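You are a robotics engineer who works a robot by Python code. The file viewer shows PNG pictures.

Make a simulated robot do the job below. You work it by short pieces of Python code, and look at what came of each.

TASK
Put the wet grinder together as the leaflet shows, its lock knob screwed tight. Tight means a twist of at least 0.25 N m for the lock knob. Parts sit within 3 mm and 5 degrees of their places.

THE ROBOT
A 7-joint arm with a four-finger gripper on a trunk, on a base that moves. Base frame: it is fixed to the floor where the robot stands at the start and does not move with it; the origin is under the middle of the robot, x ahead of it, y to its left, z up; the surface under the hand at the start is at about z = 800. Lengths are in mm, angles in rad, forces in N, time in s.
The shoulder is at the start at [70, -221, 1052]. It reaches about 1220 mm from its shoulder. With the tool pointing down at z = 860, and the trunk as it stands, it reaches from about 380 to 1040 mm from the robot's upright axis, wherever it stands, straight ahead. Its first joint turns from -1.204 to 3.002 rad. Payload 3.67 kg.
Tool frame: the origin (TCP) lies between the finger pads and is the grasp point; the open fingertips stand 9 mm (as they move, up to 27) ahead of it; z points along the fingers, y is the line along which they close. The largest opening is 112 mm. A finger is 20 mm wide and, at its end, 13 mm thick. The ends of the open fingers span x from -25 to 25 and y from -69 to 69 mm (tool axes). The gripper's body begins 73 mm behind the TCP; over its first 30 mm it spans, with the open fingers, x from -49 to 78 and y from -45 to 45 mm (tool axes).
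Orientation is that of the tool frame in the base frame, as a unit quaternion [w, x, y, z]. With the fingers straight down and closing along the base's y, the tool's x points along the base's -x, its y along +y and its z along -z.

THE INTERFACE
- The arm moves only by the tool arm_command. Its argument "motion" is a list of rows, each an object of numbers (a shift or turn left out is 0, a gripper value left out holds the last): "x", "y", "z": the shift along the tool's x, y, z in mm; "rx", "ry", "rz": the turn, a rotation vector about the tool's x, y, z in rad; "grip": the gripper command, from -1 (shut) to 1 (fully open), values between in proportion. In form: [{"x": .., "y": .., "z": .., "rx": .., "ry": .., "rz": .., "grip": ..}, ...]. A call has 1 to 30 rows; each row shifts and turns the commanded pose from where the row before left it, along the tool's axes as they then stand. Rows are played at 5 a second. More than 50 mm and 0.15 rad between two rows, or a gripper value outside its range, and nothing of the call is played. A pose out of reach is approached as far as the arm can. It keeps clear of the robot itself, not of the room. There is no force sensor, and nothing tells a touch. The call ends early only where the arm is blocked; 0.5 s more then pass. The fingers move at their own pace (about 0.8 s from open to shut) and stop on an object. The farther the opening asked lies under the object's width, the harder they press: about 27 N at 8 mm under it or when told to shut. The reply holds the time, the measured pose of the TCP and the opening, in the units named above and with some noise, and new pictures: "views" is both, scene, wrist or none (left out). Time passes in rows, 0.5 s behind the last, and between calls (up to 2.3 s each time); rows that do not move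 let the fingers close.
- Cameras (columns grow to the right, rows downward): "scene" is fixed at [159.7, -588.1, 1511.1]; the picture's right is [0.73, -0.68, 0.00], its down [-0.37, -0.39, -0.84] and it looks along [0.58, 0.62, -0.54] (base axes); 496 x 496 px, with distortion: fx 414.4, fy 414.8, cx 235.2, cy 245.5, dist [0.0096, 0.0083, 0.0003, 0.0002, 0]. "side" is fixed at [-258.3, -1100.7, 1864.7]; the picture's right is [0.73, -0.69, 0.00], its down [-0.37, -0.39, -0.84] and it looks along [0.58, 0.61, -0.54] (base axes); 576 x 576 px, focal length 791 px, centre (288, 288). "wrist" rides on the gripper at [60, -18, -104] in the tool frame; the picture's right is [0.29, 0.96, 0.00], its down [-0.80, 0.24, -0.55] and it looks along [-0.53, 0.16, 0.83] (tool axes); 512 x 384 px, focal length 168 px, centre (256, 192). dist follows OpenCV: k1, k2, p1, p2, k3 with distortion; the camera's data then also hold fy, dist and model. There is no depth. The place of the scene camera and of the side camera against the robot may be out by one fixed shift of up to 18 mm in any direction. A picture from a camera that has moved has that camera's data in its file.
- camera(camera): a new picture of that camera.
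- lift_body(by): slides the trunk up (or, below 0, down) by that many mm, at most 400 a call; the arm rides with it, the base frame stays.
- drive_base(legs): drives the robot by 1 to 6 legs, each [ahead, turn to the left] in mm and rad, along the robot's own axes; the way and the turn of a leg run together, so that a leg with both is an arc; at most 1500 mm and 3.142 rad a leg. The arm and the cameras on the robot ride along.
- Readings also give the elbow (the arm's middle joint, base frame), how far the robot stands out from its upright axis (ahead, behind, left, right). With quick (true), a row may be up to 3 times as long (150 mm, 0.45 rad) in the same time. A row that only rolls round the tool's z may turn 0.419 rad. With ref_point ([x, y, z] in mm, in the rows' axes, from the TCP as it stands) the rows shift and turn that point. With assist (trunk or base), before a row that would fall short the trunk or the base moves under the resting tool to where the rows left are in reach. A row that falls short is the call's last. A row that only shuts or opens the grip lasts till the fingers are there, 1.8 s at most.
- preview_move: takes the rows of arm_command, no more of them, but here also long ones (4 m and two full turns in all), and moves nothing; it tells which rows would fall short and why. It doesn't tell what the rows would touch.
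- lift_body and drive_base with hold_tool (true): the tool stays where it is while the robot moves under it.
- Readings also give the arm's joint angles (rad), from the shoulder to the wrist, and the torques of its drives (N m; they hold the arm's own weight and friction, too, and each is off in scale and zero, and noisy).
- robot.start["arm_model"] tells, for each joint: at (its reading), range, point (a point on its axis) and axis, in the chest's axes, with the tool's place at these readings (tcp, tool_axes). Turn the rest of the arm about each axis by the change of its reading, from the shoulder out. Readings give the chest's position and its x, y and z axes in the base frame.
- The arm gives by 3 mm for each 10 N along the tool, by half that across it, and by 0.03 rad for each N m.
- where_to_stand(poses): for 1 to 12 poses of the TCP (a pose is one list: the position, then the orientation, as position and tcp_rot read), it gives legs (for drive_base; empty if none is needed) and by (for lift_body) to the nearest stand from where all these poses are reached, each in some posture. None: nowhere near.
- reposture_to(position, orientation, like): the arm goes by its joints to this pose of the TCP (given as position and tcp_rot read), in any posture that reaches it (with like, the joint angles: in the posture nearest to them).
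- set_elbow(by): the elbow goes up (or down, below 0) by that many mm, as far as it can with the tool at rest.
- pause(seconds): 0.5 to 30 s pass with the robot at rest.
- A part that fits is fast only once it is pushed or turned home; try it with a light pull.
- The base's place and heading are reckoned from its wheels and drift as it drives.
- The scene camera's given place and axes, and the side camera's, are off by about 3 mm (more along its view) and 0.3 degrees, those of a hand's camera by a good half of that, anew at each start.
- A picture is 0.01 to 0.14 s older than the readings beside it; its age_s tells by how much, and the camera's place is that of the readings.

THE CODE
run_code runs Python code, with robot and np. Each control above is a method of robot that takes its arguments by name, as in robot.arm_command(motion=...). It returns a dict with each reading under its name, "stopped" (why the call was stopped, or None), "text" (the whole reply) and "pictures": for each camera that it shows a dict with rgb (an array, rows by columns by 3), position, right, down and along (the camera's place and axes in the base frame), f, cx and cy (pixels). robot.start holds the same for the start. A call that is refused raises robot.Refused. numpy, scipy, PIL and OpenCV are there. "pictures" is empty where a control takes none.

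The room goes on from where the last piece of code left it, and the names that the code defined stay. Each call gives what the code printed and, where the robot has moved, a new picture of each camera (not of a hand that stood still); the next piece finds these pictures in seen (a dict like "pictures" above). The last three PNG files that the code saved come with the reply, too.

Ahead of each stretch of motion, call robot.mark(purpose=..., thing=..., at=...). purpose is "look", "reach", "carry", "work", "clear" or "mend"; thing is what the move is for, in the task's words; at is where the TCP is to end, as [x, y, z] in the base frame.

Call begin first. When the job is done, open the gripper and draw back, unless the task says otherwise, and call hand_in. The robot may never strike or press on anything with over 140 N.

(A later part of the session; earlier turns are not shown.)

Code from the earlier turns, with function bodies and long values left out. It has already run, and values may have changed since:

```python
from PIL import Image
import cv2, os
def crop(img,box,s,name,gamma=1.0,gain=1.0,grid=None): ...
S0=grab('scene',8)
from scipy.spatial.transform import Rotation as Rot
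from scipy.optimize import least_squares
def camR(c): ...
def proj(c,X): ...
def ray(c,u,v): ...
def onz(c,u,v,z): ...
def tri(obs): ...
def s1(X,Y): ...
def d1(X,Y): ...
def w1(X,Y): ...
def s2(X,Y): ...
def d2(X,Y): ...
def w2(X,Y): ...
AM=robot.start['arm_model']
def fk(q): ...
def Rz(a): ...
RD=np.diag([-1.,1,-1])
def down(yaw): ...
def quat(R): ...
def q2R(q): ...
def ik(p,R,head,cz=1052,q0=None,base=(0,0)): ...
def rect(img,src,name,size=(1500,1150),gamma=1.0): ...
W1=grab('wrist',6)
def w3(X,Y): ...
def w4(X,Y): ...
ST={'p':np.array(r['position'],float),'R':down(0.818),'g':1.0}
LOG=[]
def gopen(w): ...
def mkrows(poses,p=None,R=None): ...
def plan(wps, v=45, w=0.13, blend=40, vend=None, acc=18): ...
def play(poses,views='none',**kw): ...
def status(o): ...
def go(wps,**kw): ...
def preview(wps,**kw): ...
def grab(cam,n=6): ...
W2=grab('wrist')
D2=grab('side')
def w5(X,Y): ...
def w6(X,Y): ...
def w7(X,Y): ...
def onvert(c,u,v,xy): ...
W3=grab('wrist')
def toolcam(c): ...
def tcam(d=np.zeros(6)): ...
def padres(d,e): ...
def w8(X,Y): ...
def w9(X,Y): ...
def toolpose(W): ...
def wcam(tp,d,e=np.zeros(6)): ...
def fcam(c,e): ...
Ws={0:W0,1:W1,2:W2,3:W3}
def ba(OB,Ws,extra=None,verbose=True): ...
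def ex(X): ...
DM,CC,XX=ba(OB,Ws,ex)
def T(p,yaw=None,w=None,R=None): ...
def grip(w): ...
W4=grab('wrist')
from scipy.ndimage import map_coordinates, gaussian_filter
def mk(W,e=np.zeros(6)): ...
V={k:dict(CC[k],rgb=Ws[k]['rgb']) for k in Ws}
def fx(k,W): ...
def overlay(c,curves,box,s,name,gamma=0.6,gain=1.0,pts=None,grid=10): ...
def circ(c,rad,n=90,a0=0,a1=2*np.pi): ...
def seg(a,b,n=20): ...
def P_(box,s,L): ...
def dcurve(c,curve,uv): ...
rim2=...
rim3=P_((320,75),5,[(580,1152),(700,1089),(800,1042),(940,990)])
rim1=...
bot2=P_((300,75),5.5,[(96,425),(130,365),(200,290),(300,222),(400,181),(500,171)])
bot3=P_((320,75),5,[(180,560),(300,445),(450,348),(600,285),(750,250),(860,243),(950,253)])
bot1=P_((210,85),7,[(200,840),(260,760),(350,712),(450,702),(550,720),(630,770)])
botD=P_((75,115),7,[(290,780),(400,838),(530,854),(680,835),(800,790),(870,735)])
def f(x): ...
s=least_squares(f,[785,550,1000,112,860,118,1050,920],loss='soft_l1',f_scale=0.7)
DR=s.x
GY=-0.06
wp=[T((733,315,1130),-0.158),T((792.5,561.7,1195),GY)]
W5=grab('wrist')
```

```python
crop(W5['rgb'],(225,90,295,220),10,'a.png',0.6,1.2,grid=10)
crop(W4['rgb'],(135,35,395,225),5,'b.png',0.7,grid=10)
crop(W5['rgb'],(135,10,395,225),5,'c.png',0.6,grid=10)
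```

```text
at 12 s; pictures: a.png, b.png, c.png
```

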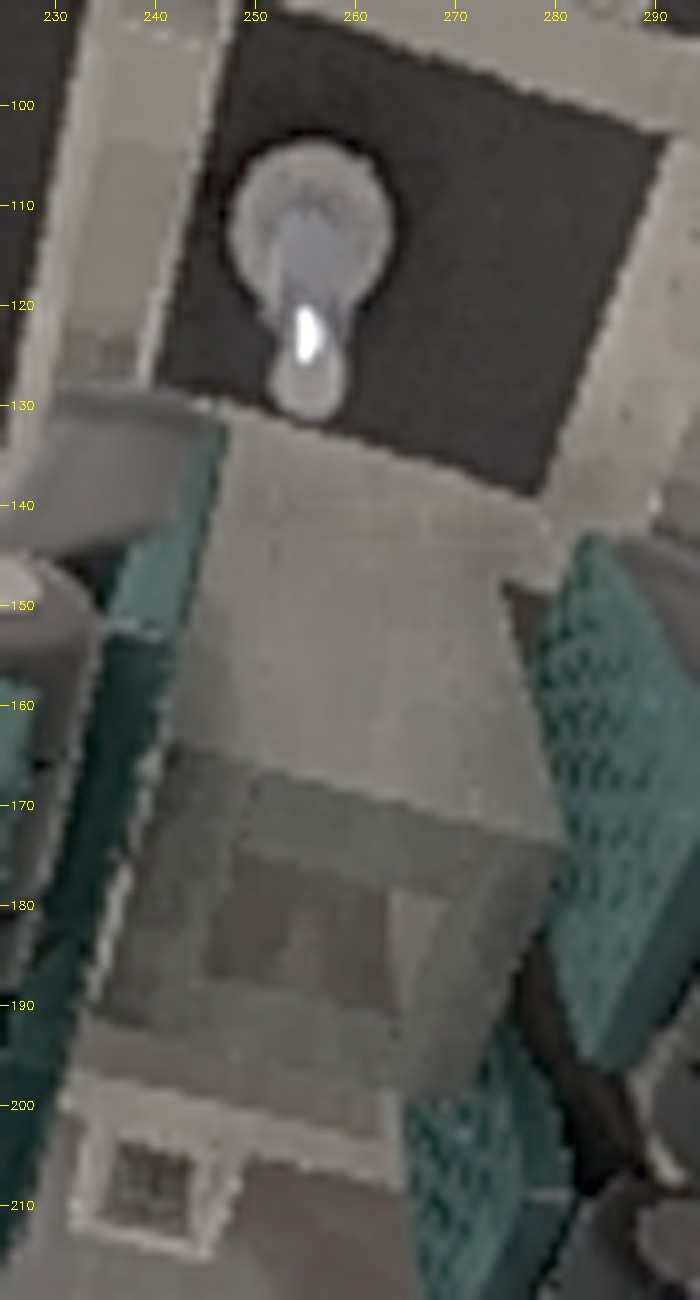

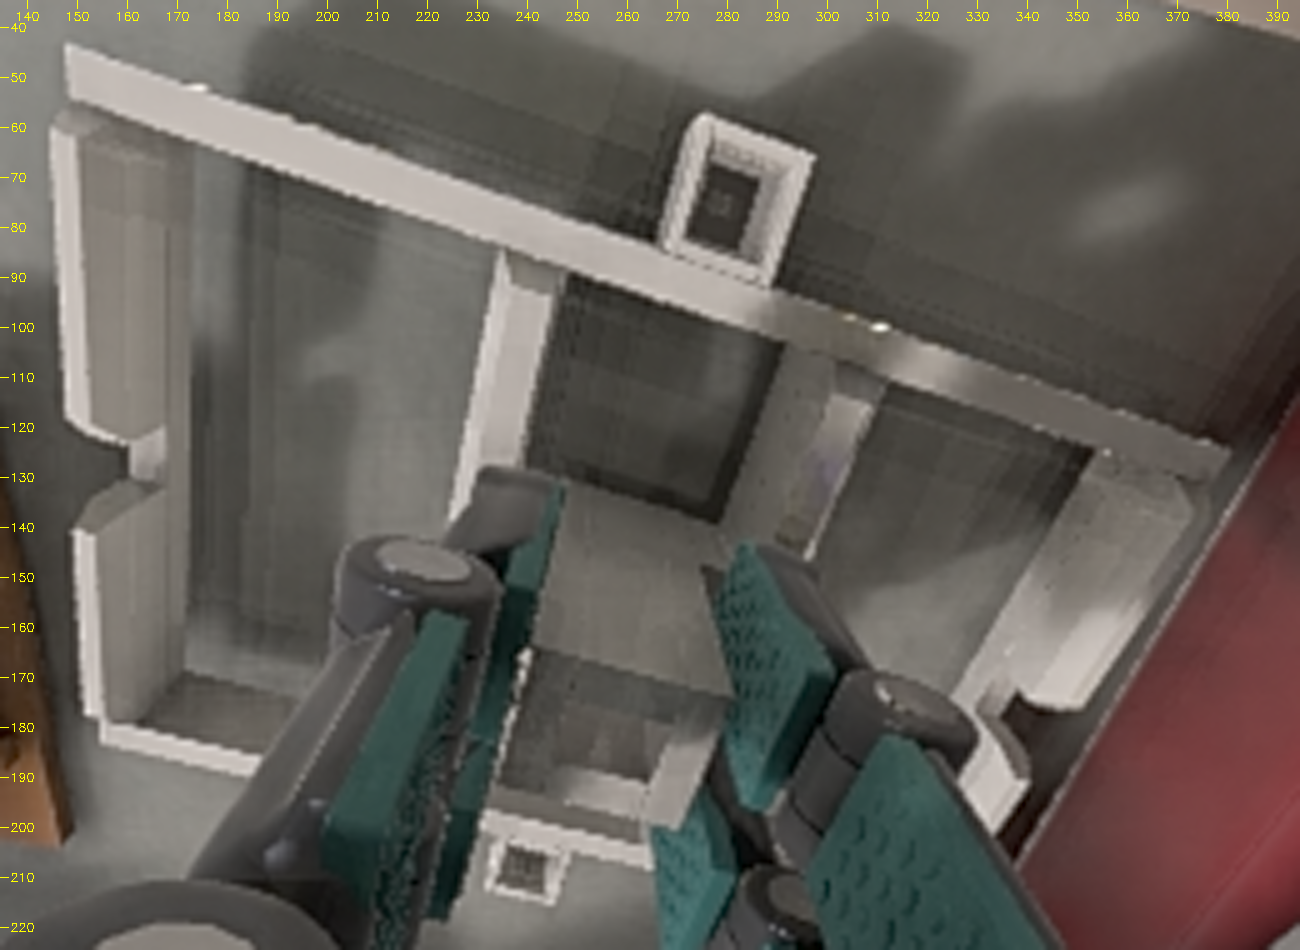

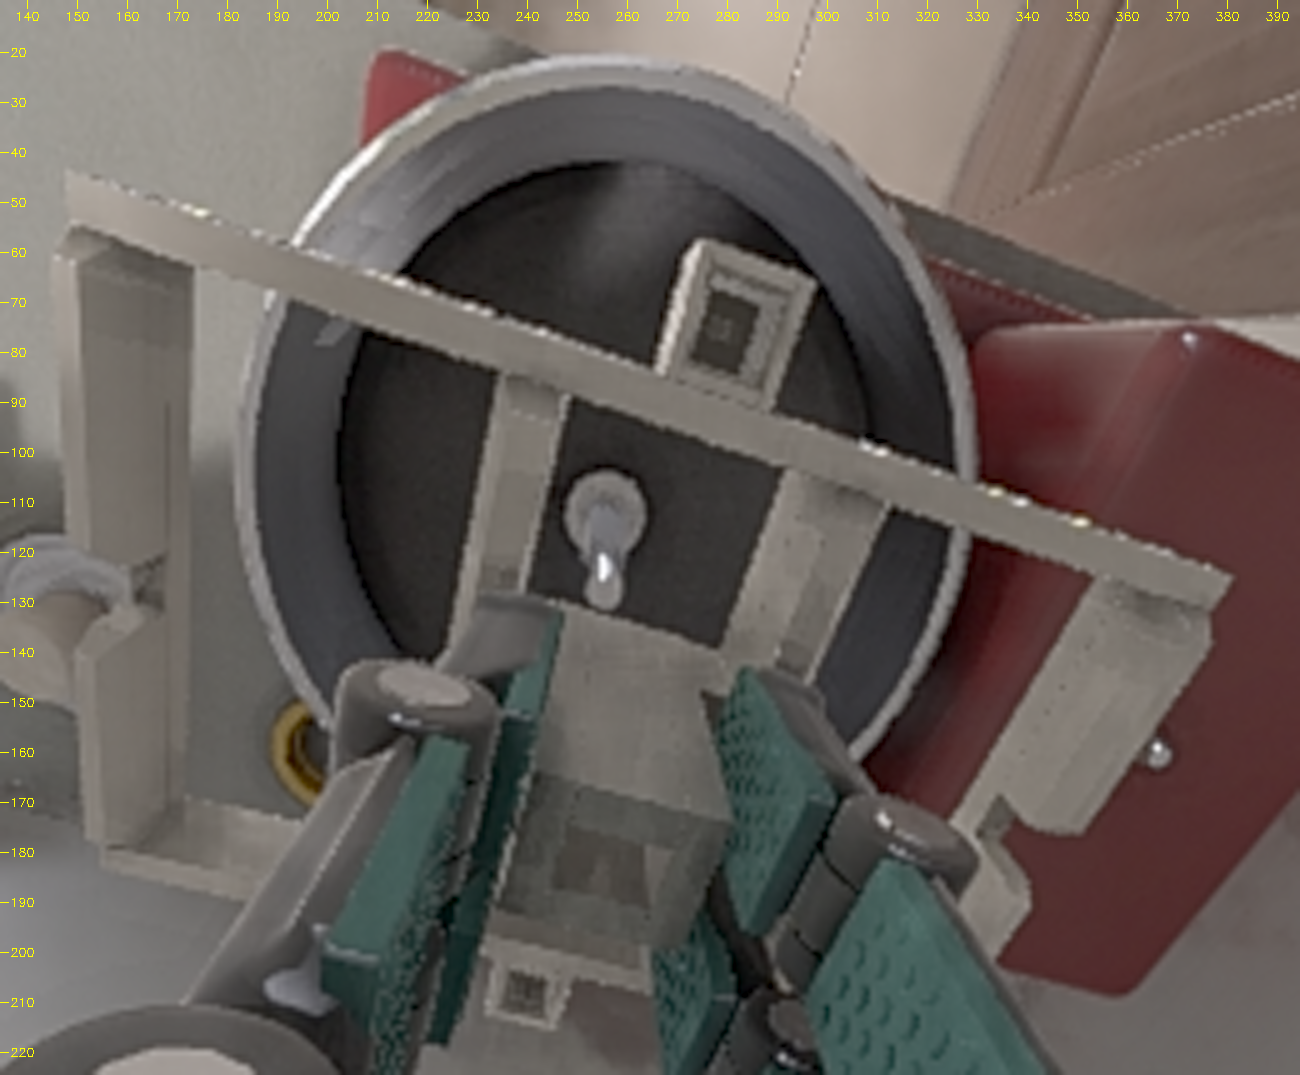

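```python
V[5]=mk(W5)
def a5(X,Y): return (135+X/5,10+Y/5)
def b5(X,Y): return (225+X/10,90+Y/10)
def a4(X,Y): return (135+X/5,35+Y/5)
def hp(n,g):
    a,b,c,d,hu,hv,hz,ou,ov,iv,zb=g
    sg={'-':-1,'+':1}
    if n=='hb': return [-hu,iv,zb]
    k,su,sv=n[0],sg[n[1]],sg[n[2]]
    return {'c':[su*a,sv*b,0],'s':[su*c,sv*d,0],'h':[su*hu,sv*hv,hz],'o':[su*ou,sv*ov,hz]}[k]
H2={'c--':w6(180,104),'c-+':w6(1116,437),'c++':w6(886,966),'s--':w6(650,154),'s-+':w6(744,189),'s+-':w6(449,914),'s++':w6(520,933),'h-+':w6(673,596),'h+-':w6(487,682),'hb':w6(688,527)}
H3={'c--':w8(100,78),'c-+':w8(1194,468),'s--':w8(668,143),'s-+':w8(782,184),'s+-':w8(449,945),'s++':w8(522,967),'h-+':w8(699,677),'h+-':w8(481,765),'hb':w8(697,552)}
H5={'c--':a5(66,170),'c-+':a5(1234,577),'c+-':a5(100,863),'s--':a5(697,237),'s-+':a5(818,280),'h--':b5(160,742),'h-+':b5(563,845),'h+-':b5(85,1015),'o--':b5(240,845),'o-+':b5(450,898),'o+-':b5(200,975),'o++':b5(398,1020),'s+-':b5(68,1228),'s++':b5(212,1262),'hb':b5(540,497)}
TC=tcam(DM)
def f(x):
    g=x[10:];o=[]
    for k,H in((2,H2),(3,H3)):
        for n,uv in H.items(): o+=list(proj(V[k],Rz(x[3])@hp(n,g)+x[:3])[0]-uv)
    R=Rot.from_rotvec(x[7:10]).as_matrix()@RD
    for n,uv in H5.items(): o+=list(proj(TC,R@hp(n,g)+x[4:7])[0]-uv)
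    return np.array(o)
s=least_squares(f,[730.7,314,835.5,-.156,2,0,45,0,0,0,56.7,91.8,73.5,9,12,14,46,6,7,20,-35],loss='soft_l1',f_scale=0.6);print(s.x,s.fun.round(1));HG=s.x[10:];HT=s.x[4:10]
Rh=Rot.from_rotvec(HT[3:]).as_matrix()@RD
print('hub top in tool',Rh@[0,0,HG[6]]+HT[:3],'bottom',Rh@[0,0,HG[10]]+HT[:3])
rim5=P_((135,10),5,[(340,205),(420,133),(520,94),(620,86),(720,104),(810,160),(880,240),(930,340),(950,430),(935,590),(890,690),(275,330),(256,440),(265,560),(300,660)])
def f(x):
    c=x[:2];v5=mk(W5,x[8:14])
    VV={**V,5:v5}
    o=[dcurve(VV[k],circ([*c,x[2]],x[3],720),p) for k,p in((2,rim2),(3,rim3),(1,rim1),(5,rim5))]
    o+=[dcurve(VV[k],circ([*c,x[4]],x[5],720),p) for k,p in((2,bot2),(3,bot3),(1,bot1),('D',botD))]
    o+=[proj(V[2],[*c,x[6]])[0]-w5(842,747),proj(V[2],[*c,x[7]])[0]-w5(228,262),proj(V[1],[*c,x[7]])[0]-w3(440,965)]
    o+=[2*(proj(v5,[*c,x[6]])[0]-b5(308,385)),2*(proj(v5,[*c,x[7]])[0]-b5(312,228)),x[8:11]/1.2,x[11:14]/0.003]
    return np.concatenate(o)
s=least_squares(f,np.r_[DR,np.zeros(6)],loss='soft_l1',f_scale=0.7,x_scale='jac');print(s.x,s.fun.round(1));DR=s.x[:8];E5=s.x[8:]
p5,R5=toolpose(W5);print(p5,Rot.from_matrix(R5@RD.T).as_rotvec())
print('tip direct',onz(V[5],*b5(308,385),DR[6]),onz(V[5],*b5(312,228),DR[7]))
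print('hub bottom world',p5+R5@(Rh@[0,0,HG[10]]+HT[:3]),'top',p5+R5@(Rh@[0,0,HG[6]]+HT[:3]),Rot.from_matrix(R5@Rh).as_rotvec())
print('pin',onz(V[5],*a5(1158,754),1038))
```

```text
[731.008 314.363 834.466  -0.154   0.746   0.208  44.853  -0.004   0.004  -0.003  56.426  92.135  73.497   8.87   11.345  13.973  47.198   5.369   7.38
  22.245 -39.877] [-0.5 -0.1 -0.1 -0.1  0.3 -0.2  0.   0.  -0.1 -0.1 -0.3 -0.2  0.2  0.   0.2  0.2  0.3 -0.3 -0.1  0.6 -0.3  0.2 -0.2  0.1  0.6  0.  -0.1  0.  -0.6 -0.1  0.2
 -0.4  0.3  0.1 -0.1 -0.   0.1  0.1  0.  -0.1 -0.   0.1  0.3  0.7  0.3 -0.2 -0.1  0.2  0.2 -0.2  0.3  0.2  0.4  0.3 -0.3 -0.1 -0.6 -0.1 -0.2 -0.2 -0.2  0.1
 -0.2  0.   0.2 -0.1 -0.1 -0.2]
hub top in tool [ 0.56   0.038 -2.344] bottom [ 0.903  0.351 84.73 ]
[ 790.316  561.069  998.212  114.612  869.503  119.999 1043.084  909.304    0.87     1.722   -0.029    0.001   -0.002   -0.   ] [-0.6 -0.1  0.1  0.4 -0.  -0.  -0.  -0.   0.   0.2  0.1 -0.3 -0.5 -0.7 -0.2  0.2 -0.   0.  -0.2 -0.6  0.2  1.2  0.6  0.4 -0.3  0.5  0.2  1.   0.8 -0.1 -0.1
 -1.4 -1.6 -0.6 -0.1 -0.7  0.1  0.8  0.8  0.6  0.5  0.3 -0.3  0.5  0.6  0.3  0.5 -0.2 -0.3 -0.3 -0.5  0.2  0.7  0.4  0.1  0.2  0.4  0.2 -0.4 -0.1 -0.4 -0.6
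  0.   0.1  0.1 -0.  -0.7 -0.9 -0.5 -0.2 -0.4  0.3  0.  -0.1  0.1 -0.2  0.1 -0.4 -1.5 -0.8 -0.1  0.7  1.4 -0.   0.5 -0.5 -0. ]
[ 791.899  561.158 1194.725] [-0.004  0.002 -0.062]
tip direct [ 790.138  559.618 1043.084] [788.931 559.746 909.304]
hub bottom world [ 790.838  561.193 1109.997] top [ 791.348  561.241 1197.07 ] [-0.001  0.006 -0.059]
pin [ 800.229  749.578 1038.   ]
at 12 s; pictures: none, as the robot has not moved
```

```python
def edges(c,curve,pol=0,rng=3,minmag=3,chan=None,sig=0.6,valid=None):
    img=c['rgb'].mean(2) if chan is None else c['rgb']@np.array(chan,float)
    img=gaussian_filter(img.astype(np.float32),sig)
    q=proj(c,curve);t=np.gradient(q,axis=0);t/=np.linalg.norm(t,axis=1)[:,None]+1e-9;n=np.stack([t[:,1],-t[:,0]],1)
    ss=np.arange(-rng-.5,rng+.51,0.1);out=[]
    for i in range(len(q)):
        if not(4<q[i,0]<img.shape[1]-4 and 4<q[i,1]<img.shape[0]-4): continue
        if valid is not None and not valid(q[i]): continue
        pr=np.mean([map_coordinates(img,(q[i]+k*t[i]+ss[:,None]*n[i]-0.5).T[::-1],order=3 if 0 else 1) for k in(-1,-.5,0,.5,1)],0)
        g=pr[10:]-pr[:-10];sm=ss[5:-5];g=np.abs(g) if pol==0 else g*pol
        j=g.argmax()
        if g[j]<minmag or j==0 or j==len(g)-1: continue
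        m=np.abs(sm-sm[j])<0.85;w=np.clip(g[m]-0.5*g[j],0,None);s0=(w*sm[m]).sum()/w.sum()
        out.append((i,*(q[i]+s0*n[i]),*n[i],g[j]))
    return np.array(out).reshape(-1,6)
def efit(model,x0,rngs=(3,2,1.5),prior=None,fs=0.4,verbose=True):
    # model(x)-> list of (cam,curve,kwargs)
    x=np.array(x0,float)
    for rg in rngs:
        E=[edges(c,cv,rng=rg,**kw) for c,cv,kw in model(x)]
        def f(x):
            o=[((proj(c,cv[e[:,0].astype(int)])-e[:,1:3])*e[:,3:5]).sum(1) for (c,cv,kw),e in zip(model(x),E) if len(e)]
            if prior: o.append(prior(x))
            return np.concatenate(o)
        s=least_squares(f,x,loss='cauchy',f_scale=fs,x_scale='jac');x=s.x
    if verbose: print('fit',x,'n',[len(e) for e in E],'med res',np.median(np.abs(s.fun)).round(2))
    return x,E
o=go([(ST['p']+[-0.7,-1.6,-58.5],Rot.from_rotvec([0.001,-0.002,0]).as_matrix()@ST['R'])],v=30,vend=6,acc=14)
W6=grab('wrist');S6=grab('scene');D6=grab('side');V[6]=mk(W6)
overlay(V[6],[circ([*DR[:2],DR[2]],DR[3],100),circ([*DR[:2],DR[7]],16,24)],(135,0,395,225),5,'a.png')
crop(S6['rgb'],(95,110,195,200),9,'b.png',0.55)
```

```text
t 13.6 pos [792.2, 560.4, 1135.9] err [ 0.4  0.3 -0.6] roterr [ 0.001 -0.002  0.   ] open 27.8 
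  tq [36.01, 4.02, -6.7, -20.06, 0.1, -0.04, -0.03] q [2.314, -0.183, -0.337, 0.908, 0.37, -1.461, 0.735] chest [-0.0, -0.1, 1051.4]
at 14 s; pictures: scene, wrist, side, a.png, b.png
```

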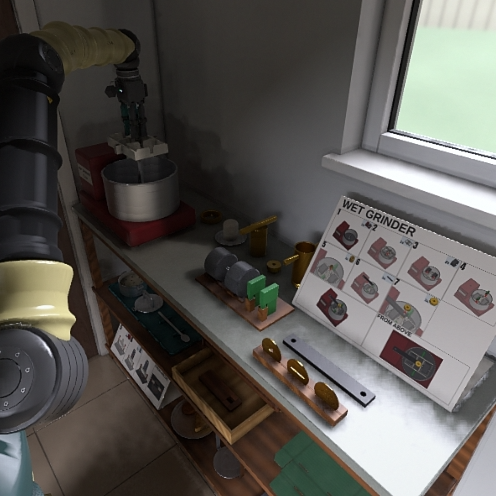

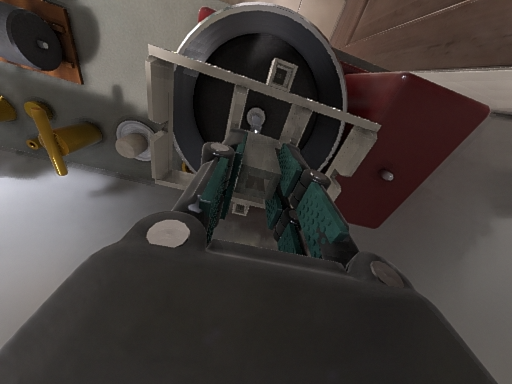

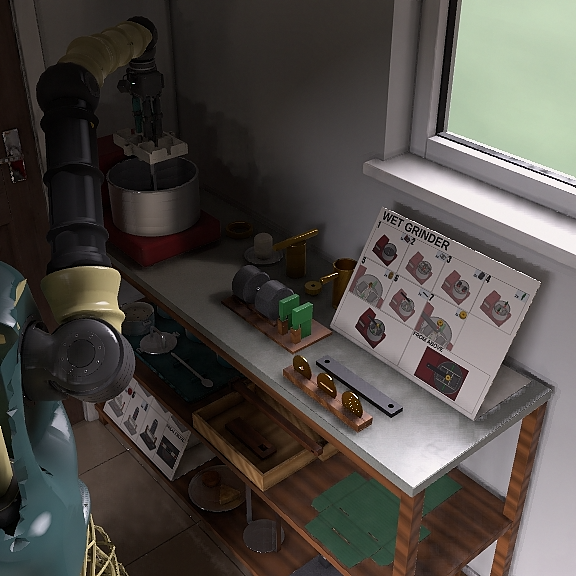

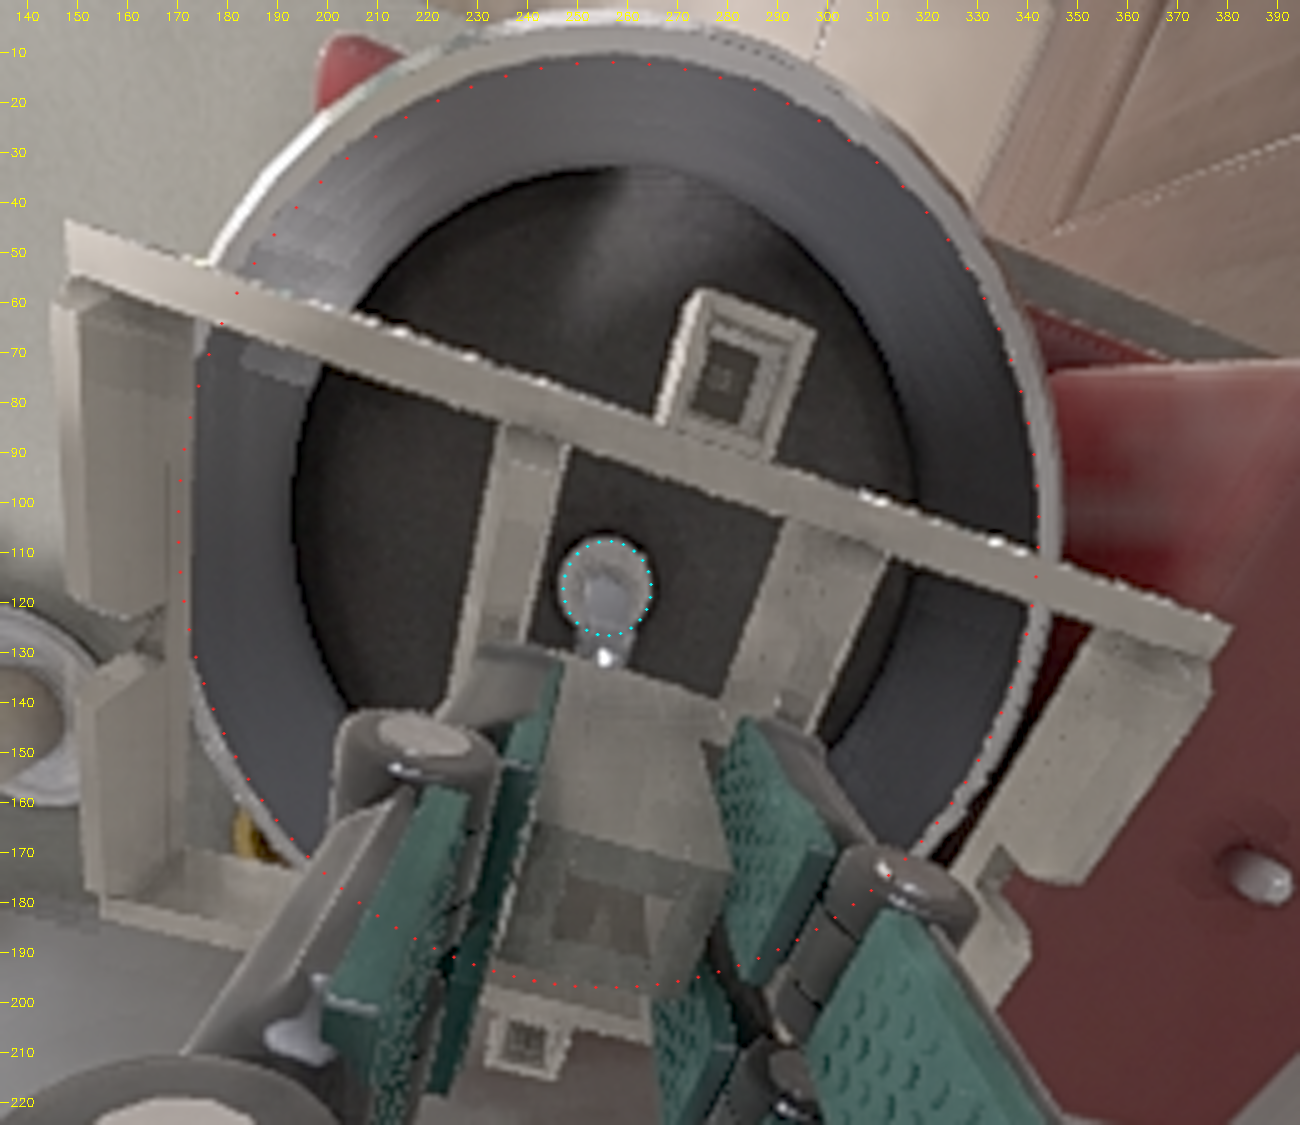

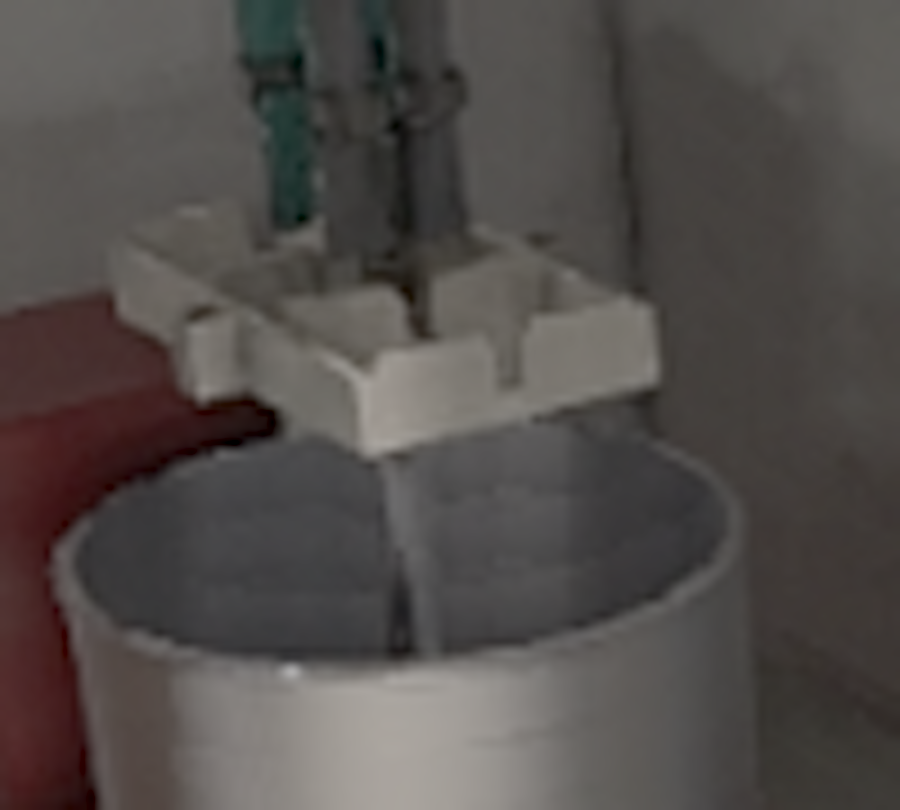

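```python
def polyvalid(polys,inside=True):
    ps=[np.float32(p) for p in polys]
    return lambda q: any(cv2.pointPolygonTest(p,(float(q[0]),float(q[1])),False)>=0 for p in ps)==inside
hold_ok=polyvalid([[(150,0),(400,0),(400,122),(300,92),(303,58),(272,50),(262,79),(150,38)],[(175,68),(229,87),(222,135),(198,140),(196,168),(175,165)],[(249,93),(289,105),(276,135),(242,126)],[(314,114),(349,127),(322,166),(308,165),(301,148)]])
w2_ok=polyvalid([[(352,120),(511,100),(511,260),(370,256),(356,190)]])
TP={k:toolpose(W) for k,W in((2,W2),(5,W5),(6,W6),(3,W3),(1,W1))};IM={2:W2,5:W5,6:W6,3:W3,1:W1}
def vc(k,d,e): c=wcam(TP[k],d,e);c['rgb']=IM[k]['rgb'];return c
def model(x):
    c=x[:2];out=[];d=DM+np.r_[0,0,0,x[8:11]]
    for i,(k,ok) in enumerate(((2,w2_ok),(5,hold_ok),(6,hold_ok))):
        v=vc(k,d,x[11+6*i:17+6*i])
        out+=[(v,circ([*c,x[2]],x[3],150),dict(valid=ok,pol=PR,minmag=6)),(v,circ([*c,x[6]],x[7],30),dict(valid=ok,pol=-PR,minmag=12))]
        out+=[(v,circ([*c,x[4]],x[5],120,*((-0.4,1.9) if k==2 else (0,2*np.pi))),dict(valid=ok,pol=PR,minmag=4))]
    v=vc(3,d,np.zeros(6));out+=[(v,circ([*c,x[2]],x[3],400),dict(valid=polyvalid([[(440,280),(511,250),(511,300),(445,315)]]),pol=PR,minmag=6))]
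    v=vc(1,d,np.zeros(6));out+=[(v,circ([*c,x[2]],x[3],100),dict(valid=polyvalid([[(230,205),(308,205),(320,235),(230,237)]]),pol=PR,minmag=6))]
    return out
def prior(x): return 0.5*np.r_[x[8:11]/0.002,(x[11:].reshape(-1,6)/[.4,.4,.4,.001,.001,.001]).ravel()]
q=proj(V[6],circ([*DR[:2],DR[2]],DR[3],100));t=q[1]-q[0];n=np.array([t[1],-t[0]]);PR=1 if n@(q[0]-q.mean(0))>0 else -1
x,E=efit(model,np.r_[DR[:4],893,114.5,DR[7],16.5,np.zeros(21)],prior=prior,rngs=(3,2,1.5))
XD=x
for i,k in enumerate((2,5,6)):
    p,R=TP[k];e=x[11+6*i:17+6*i];R=Rot.from_rotvec(e[3:]).as_matrix()@R;p=p+e[:3]
    print(k,'tool',p,Rot.from_matrix(R@RD.T).as_rotvec(),'tip in tool',R.T@(np.r_[x[:2],DR[6]]-p),'axis',R.T@[0,0,-1])
m=model(x);overlay(m[6][0],[m[6][1],m[7][1],m[8][1]],(135,0,395,225),5,'a.png',pts=np.vstack([E[6],E[7],E[8]])[:,1:3])
overlay(m[0][0],[m[0][1],m[1][1],m[2][1]],(300,75,512,280),5,'b.png',pts=np.vstack([E[0],E[1],E[2]])[:,1:3])
```

```text
fit [788.954 560.174 998.555 114.72  902.289 114.21  911.866  16.376  -0.      0.002  -0.002  -1.153  -0.146  -2.533   0.005  -0.01    0.      0.188   0.187
  -0.027   0.     -0.     -0.      0.01    0.     -0.235  -0.001   0.     -0.   ] n [73, 24, 8, 84, 25, 47, 72, 24, 57, 21, 38] med res 0.1
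2 tool [ 725.551  310.341 1096.435] [ 0.006 -0.004 -0.151] tip in tool [-24.882 256.188  55.058] axis [ 0.004 -0.006  1.   ]
5 tool [ 792.087  561.345 1194.698] [-0.004  0.002 -0.062] tip in tool [  2.815  -0.717 151.623] axis [-0.002  0.004  1.   ]
6 tool [ 792.064  560.593 1135.729] [ 0.001 -0.004 -0.06 ] tip in tool [ 3.411 -0.708 92.633] axis [ 0.004 -0.001  1.   ]
at 14 s; pictures: a.png, b.png
```

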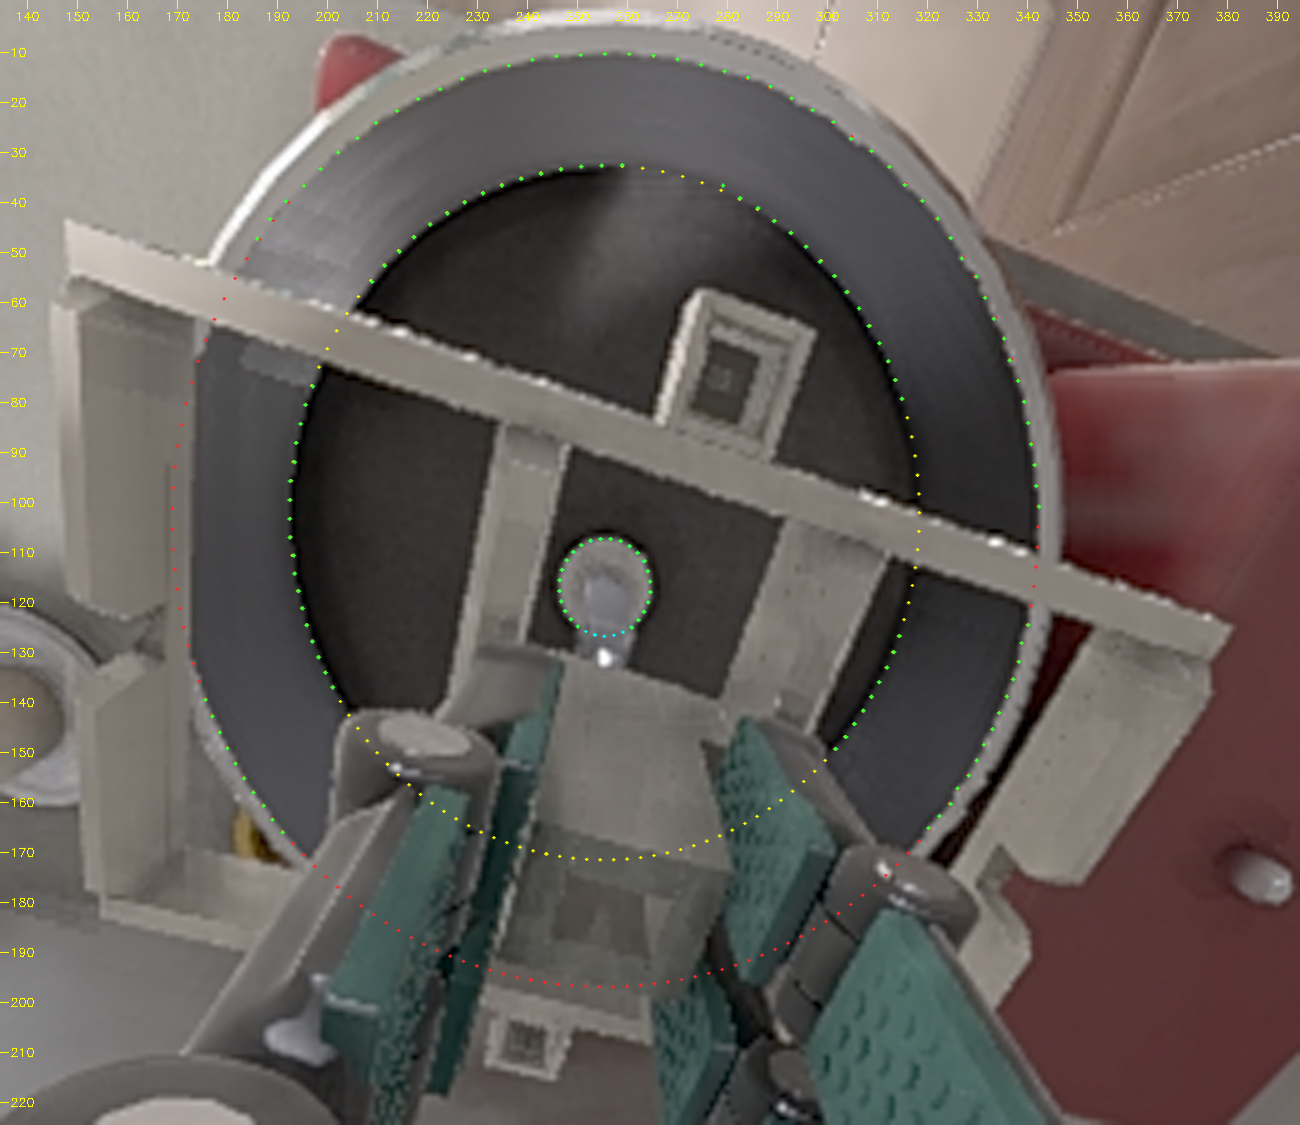

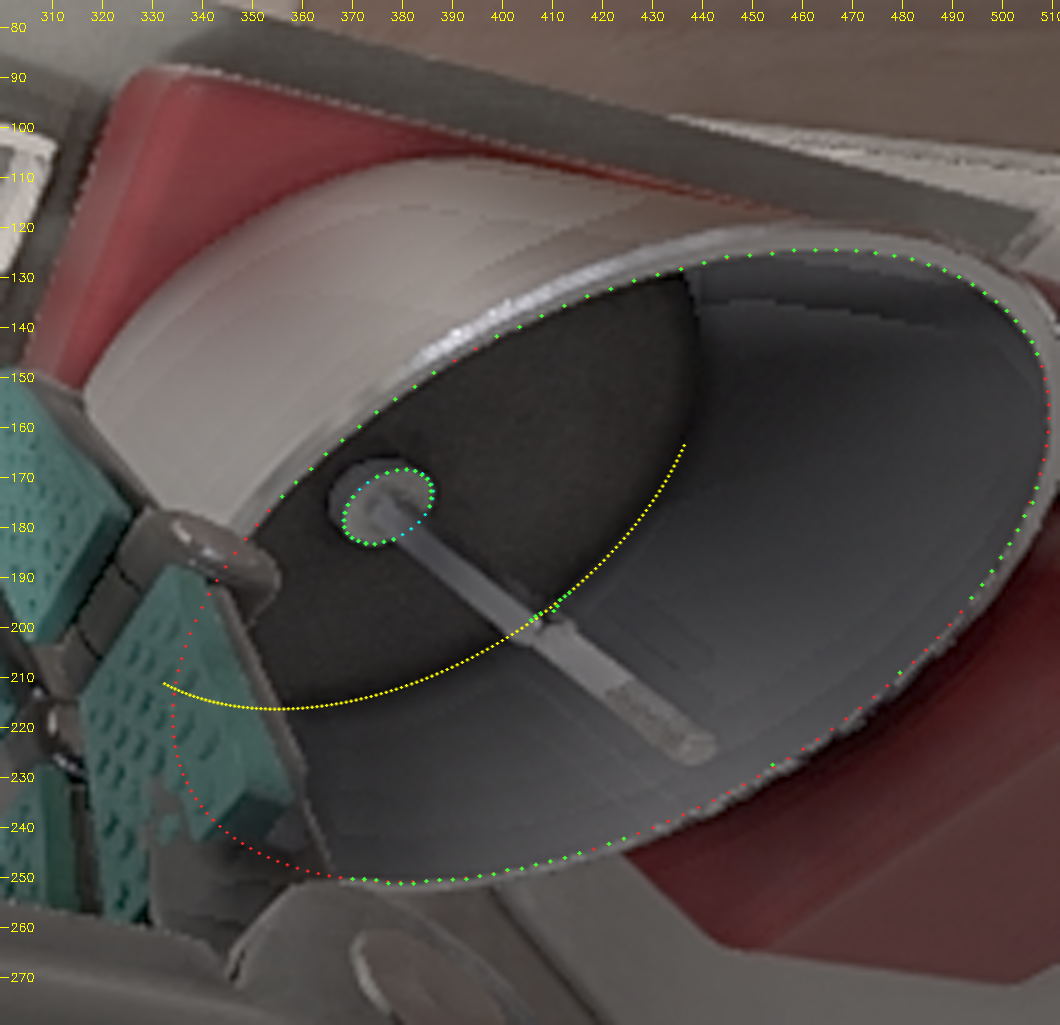

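```python
def efit(model,x0,rngs=(3,2,1.5),prior=None,fs=0.4,verbose=True,wt=1.0):
    x=np.array(x0,float)
    for rg in rngs:
        E=[edges(c,cv,rng=rg,**kw) for c,cv,kw in model(x)]
        def f(x):
            o=np.concatenate([((proj(c,cv[e[:,0].astype(int)])-e[:,1:3])*e[:,3:5]).sum(1) for (c,cv,kw),e in zip(model(x),E) if len(e)])
            o=wt*np.sign(o)*fs*np.sqrt(np.log1p((o/fs)**2))
            return np.r_[o,prior(x)] if prior else o
        s=least_squares(f,x,x_scale='jac');x=s.x
    if verbose: print('fit',x,'n',[len(e) for e in E],'med res',np.median(np.abs(s.fun)).round(2))
    return x,E
def model(x):
    c=x[:2];out=[]
    for i,k in enumerate((5,6)):
        v=vc(k,DM,x[11+6*i:17+6*i]);ok=hold_ok
        out+=[(v,circ([*c,x[2]],x[3],150),dict(valid=ok,pol=PR,minmag=6)),(v,circ([*c,x[6]],x[7],30),dict(valid=ok,pol=-PR,minmag=12))]
        out+=[(v,circ([*c,x[4]],x[5],120),dict(valid=ok,pol=PR,minmag=4))]
        if k==5: out+=[(v,circ([c[0]+x[8],c[1]+x[9],1042.5],x[10],14,-1.9,1.6),dict(pol=-PR,minmag=12))]
    return out
def prior(x): return 0.7*np.r_[(x[2]-998.3)/0.7,(x[3]-114.7)/.5,(x[5]-x[3])/0.5,(x[6]-909.5)/1.5,(x[11:].reshape(-1,6)/[.4,.4,.4,.001,.001,.001]).ravel()]
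x,E=efit(model,np.r_[XD[:8],0,0,5,np.zeros(12)],prior=prior,rngs=(2,1.5,1.5))
for i,k in enumerate((5,6)):
    p,R=TP[k];e=x[11+6*i:17+6*i];R=Rot.from_rotvec(e[3:]).as_matrix()@R;p=p+e[:3]
    print(k,'tool',p,Rot.from_matrix(R@RD.T).as_rotvec(),'tip in tool',R.T@(np.r_[x[:2],DR[6]]-p),'axis',R.T@[0,0,-1])
m=model(x);overlay(m[0][0],[m[1][1],m[3][1]],(240,98,275,138),25,'a.png',pts=np.vstack([E[1],E[3]])[:,1:3])
g=HG;Hm=lambda L:(np.array(L)@Rh.T+HT[:3])
def rectc(a,b,z,n=8): return np.vstack([seg([-a,-b,z],[-a,b,z],n),seg([-a,b,z],[a,b,z],n),seg([a,b,z],[a,-b,z],n),seg([a,-b,z],[-a,-b,z],n)])
overlay(dict(TC,rgb=W6['rgb']),[Hm(rectc(g[0],g[1],0,40)),Hm(rectc(g[4],g[5],g[6])),Hm(rectc(g[7],g[8],g[6])),Hm(rectc(g[2],g[3],0,20)),Hm(rectc(g[4],g[9],-36,10))],(215,50,315,225),7,'b.png',gamma=0.55,gain=1.2)
```

```text
fit [789.546 559.832 998.35  114.95  901.52  114.503 910.304  16.488  -0.082  -0.041   5.086   0.058   0.121   0.068   0.      0.     -0.     -0.058  -0.121
  -0.142  -0.      0.      0.   ] n [85, 25, 47, 14, 72, 24, 59] med res 0.11
5 tool [ 791.957  561.278 1194.793] [-0.004  0.002 -0.062] tip in tool [  2.03   -0.94  151.718] axis [-0.002  0.004  1.   ]
6 tool [ 791.997  560.473 1135.823] [ 0.001 -0.004 -0.06 ] tip in tool [ 2.733 -0.916 92.728] axis [ 0.004 -0.001  1.   ]
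at 14 s; pictures: a.png, b.png
```

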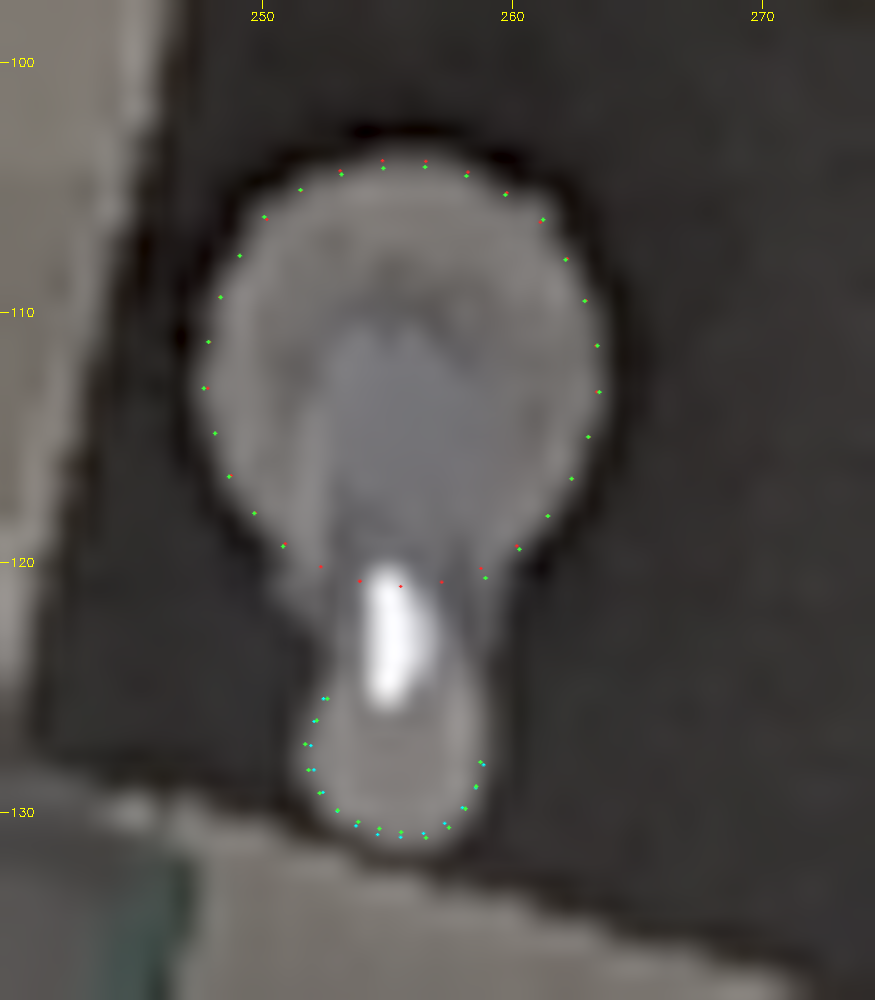

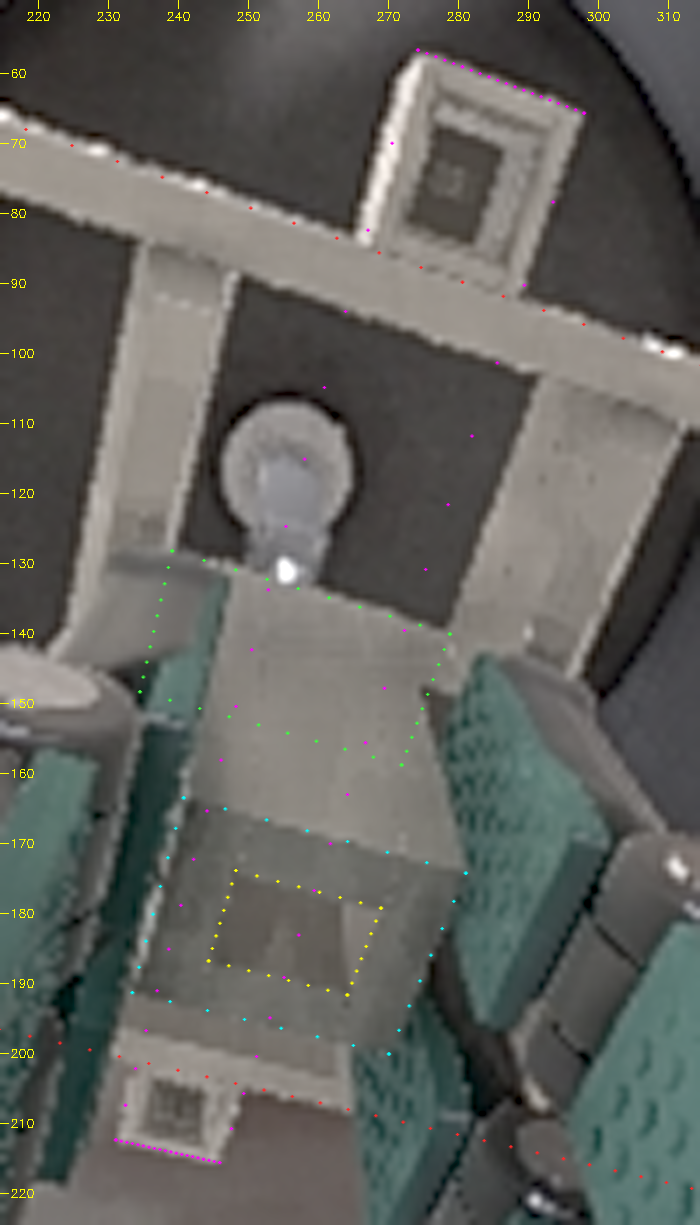

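```python
SH=np.array([789.55,559.83])
p0=ST['p']+[-1.87,-0.95,0];R0=Rot.from_rotvec([-0.0025,0,0]).as_matrix()@ST['R']
ps=[(p0+[0,0,-dz],R0,None) for dz in (2,5,8,11,14,18,22)]
o=play(ps)
W7=grab('wrist');V[7]=mk(W7)
crop(W7['rgb'],(135,0,395,225),4,'a.png',0.6)
print(toolpose(W7)[0])
```

```text
t 15.3 pos [790.0, 557.8, 1115.5] err [ 0.1 -1.4  1. ] roterr [ 0.003 -0.01  -0.002] open 27.8 
  tq [34.86, 2.92, -5.32, -19.61, 0.88, -0.62, 0.01] q [2.318, -0.194, -0.333, 0.958, 0.37, -1.412, 0.728] chest [0.3, -0.1, 1051.4]
[ 790.588  558.259 1115.285]
at 15 s; pictures: scene, wrist, side, a.png
```

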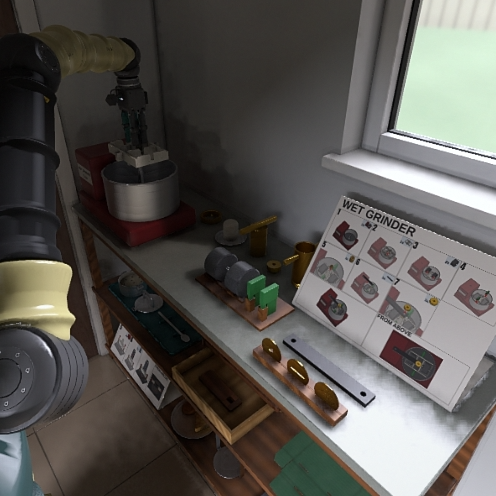

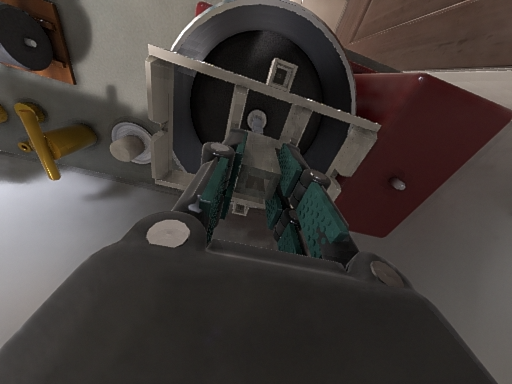

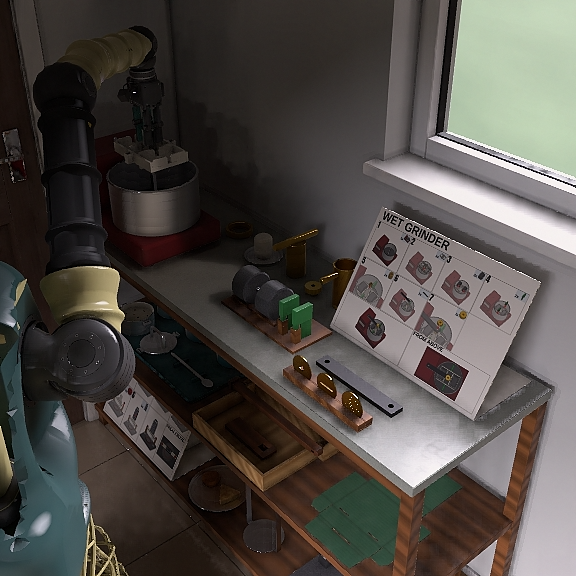

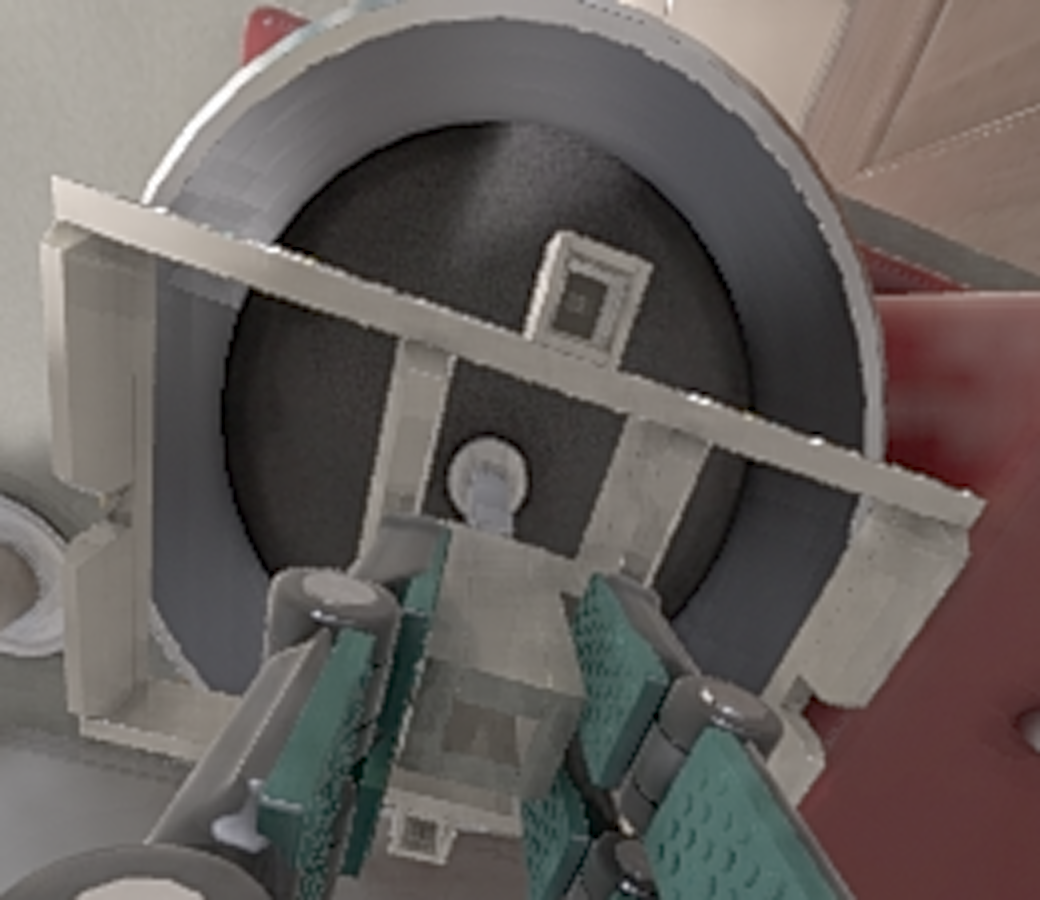

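```python
def jac(o,pt):
    q=o['joint angles'];A=np.array(o['chest axes']).T;c=np.array(o['chest position'])
    R=np.eye(3);t=np.zeros(3);J=[]
    for i in range(7):
        a=np.array(AM['axis'][i]);p=np.array(AM['point'][i]);a=a/np.linalg.norm(a)
        aw=A@R@a;pw=A@(R@p+t)+c
        J.append(np.r_[np.cross(aw,pt-pw)/1000,aw])
        Ri=Rot.from_rotvec(a*(q[i]-AM['at'][i])).as_matrix();t=R@(p-Ri@p)+t;R=R@Ri
    return np.array(J)
def force(o,o0,off=0):
    pt=np.array(o['position'])+q2R(o['tcp_rot'])@[0,0,off];J=jac(o,pt)
    dt=np.array(o['joint torques'])-np.array(o0['joint torques']);w=1/np.array([1,1,.7,.7,.07,.07,.07])
    F=np.linalg.lstsq(J[:,:3]*w[:,None],-dt*w,rcond=None)[0]
    print('force on tool',F.round(1),'dtau',dt.round(2),'res',(dt+J[:,:3]@F).round(2));return F
force(LOG[-1],LOG[-2],81)
def drumfit(W,ok,verbose=True,floor=True,collar=True):
    tp=toolpose(W)
    def model(e):
        v=wcam(tp,DM,e);v['rgb']=W['rgb']
        out=[(v,circ([*SH,998.35],114.95,200),dict(valid=ok,pol=PR,minmag=6))]
        if collar: out+=[(v,circ([*SH,910.3],16.5,30),dict(valid=ok,pol=-PR,minmag=12))]
        if floor: out+=[(v,circ([*SH,901.5],114.5,120),dict(valid=ok,pol=PR,minmag=4))]
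        return out
    e,E=efit(model,np.zeros(6),prior=lambda e:0.7*e/[1,1,1,.0015,.0015,.0015],rngs=(3,1.5),verbose=verbose)
    p=tp[0]+e[:3];R=Rot.from_rotvec(e[3:]).as_matrix()@tp[1]
    if verbose: print('tool',p,Rot.from_matrix(R@RD.T).as_rotvec())
    return p,R,model(e)[0][0]
p,R,v=drumfit(W7,hold_ok)
print('hub bottom',p+R@[0.9,0.35,81],'top',p+R@[0.56,0.04,-2.3],SH)
d=cv2.absdiff(W7['rgb'],W6['rgb']);crop(d*4,(135,0,395,225),3,'a.png')
```

```text
force on tool [ 3.1 -0.8  1. ] dtau [-1.15 -1.1   1.38  0.45  0.78 -0.58  0.04] res [-0.26  0.72 -0.48 -0.09  0.02 -0.    0.04]
fit [-0.274  0.641 -0.58  -0.     0.001 -0.   ] n [70, 24, 57] med res 0.16
tool [ 790.314  558.901 1114.705] [ 0.001 -0.01  -0.062]
hub bottom [ 790.274  559.362 1033.701] top [ 789.734  558.974 1116.999] [789.55 559.83]
at 15 s; pictures: a.png
```

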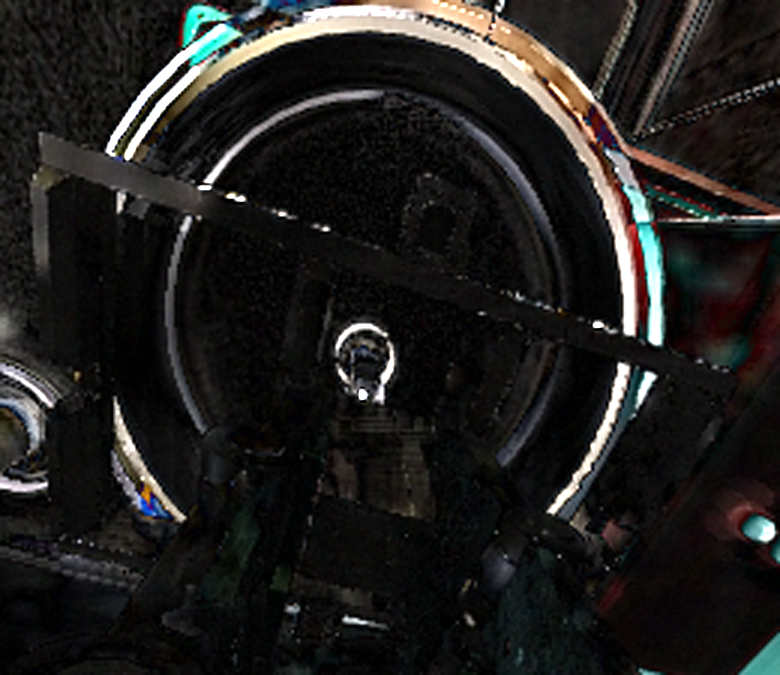

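```python
O_free=LOG[-2]
p0=ST['p']+[1.2,0.2,0];R0=ST['R']
ps=[(p0+[0,0,-dz],R0,None) for dz in (3,10,20,30,37,42,46,50,54,58)]
o=play(ps);force(o,O_free,60)
W8=grab('wrist')
p,R,v=drumfit(W8,hold_ok,collar=False)
print('hub bottom',p+R@[0.9,0.35,81],'top',p+R@[0.56,0.04,-2.3],SH)
crop(W8['rgb'],(115,0,415,245),4,'a.png',0.6)
```

```text
t 17.7 pos [791.1, 558.5, 1054.6] err [-0.  -0.9 -1.9] roterr [-0.001 -0.002 -0.002] open 27.8 
  tq [35.91, 3.07, -6.47, -18.48, 0.37, -0.53, 0.04] q [2.285, -0.209, -0.337, 1.028, 0.394, -1.325, 0.705] chest [1.2, -1.5, 1051.9]
force on tool [2.  0.3 0.7] dtau [-0.1  -0.95  0.23  1.58  0.27 -0.49  0.07] res [ 0.64 -0.15 -0.67  0.87  0.02  0.01  0.07]
fit [-0.697 -0.099 -0.457 -0.     0.001  0.   ] n [32, 61] med res 0.23
tool [ 790.821  559.115 1054.051] [-0.002 -0.002 -0.061]
hub bottom [790.093 559.317 973.049] top [ 790.26   559.194 1056.35 ] [789.55 559.83]
at 18 s; pictures: scene, wrist, side, a.png
```

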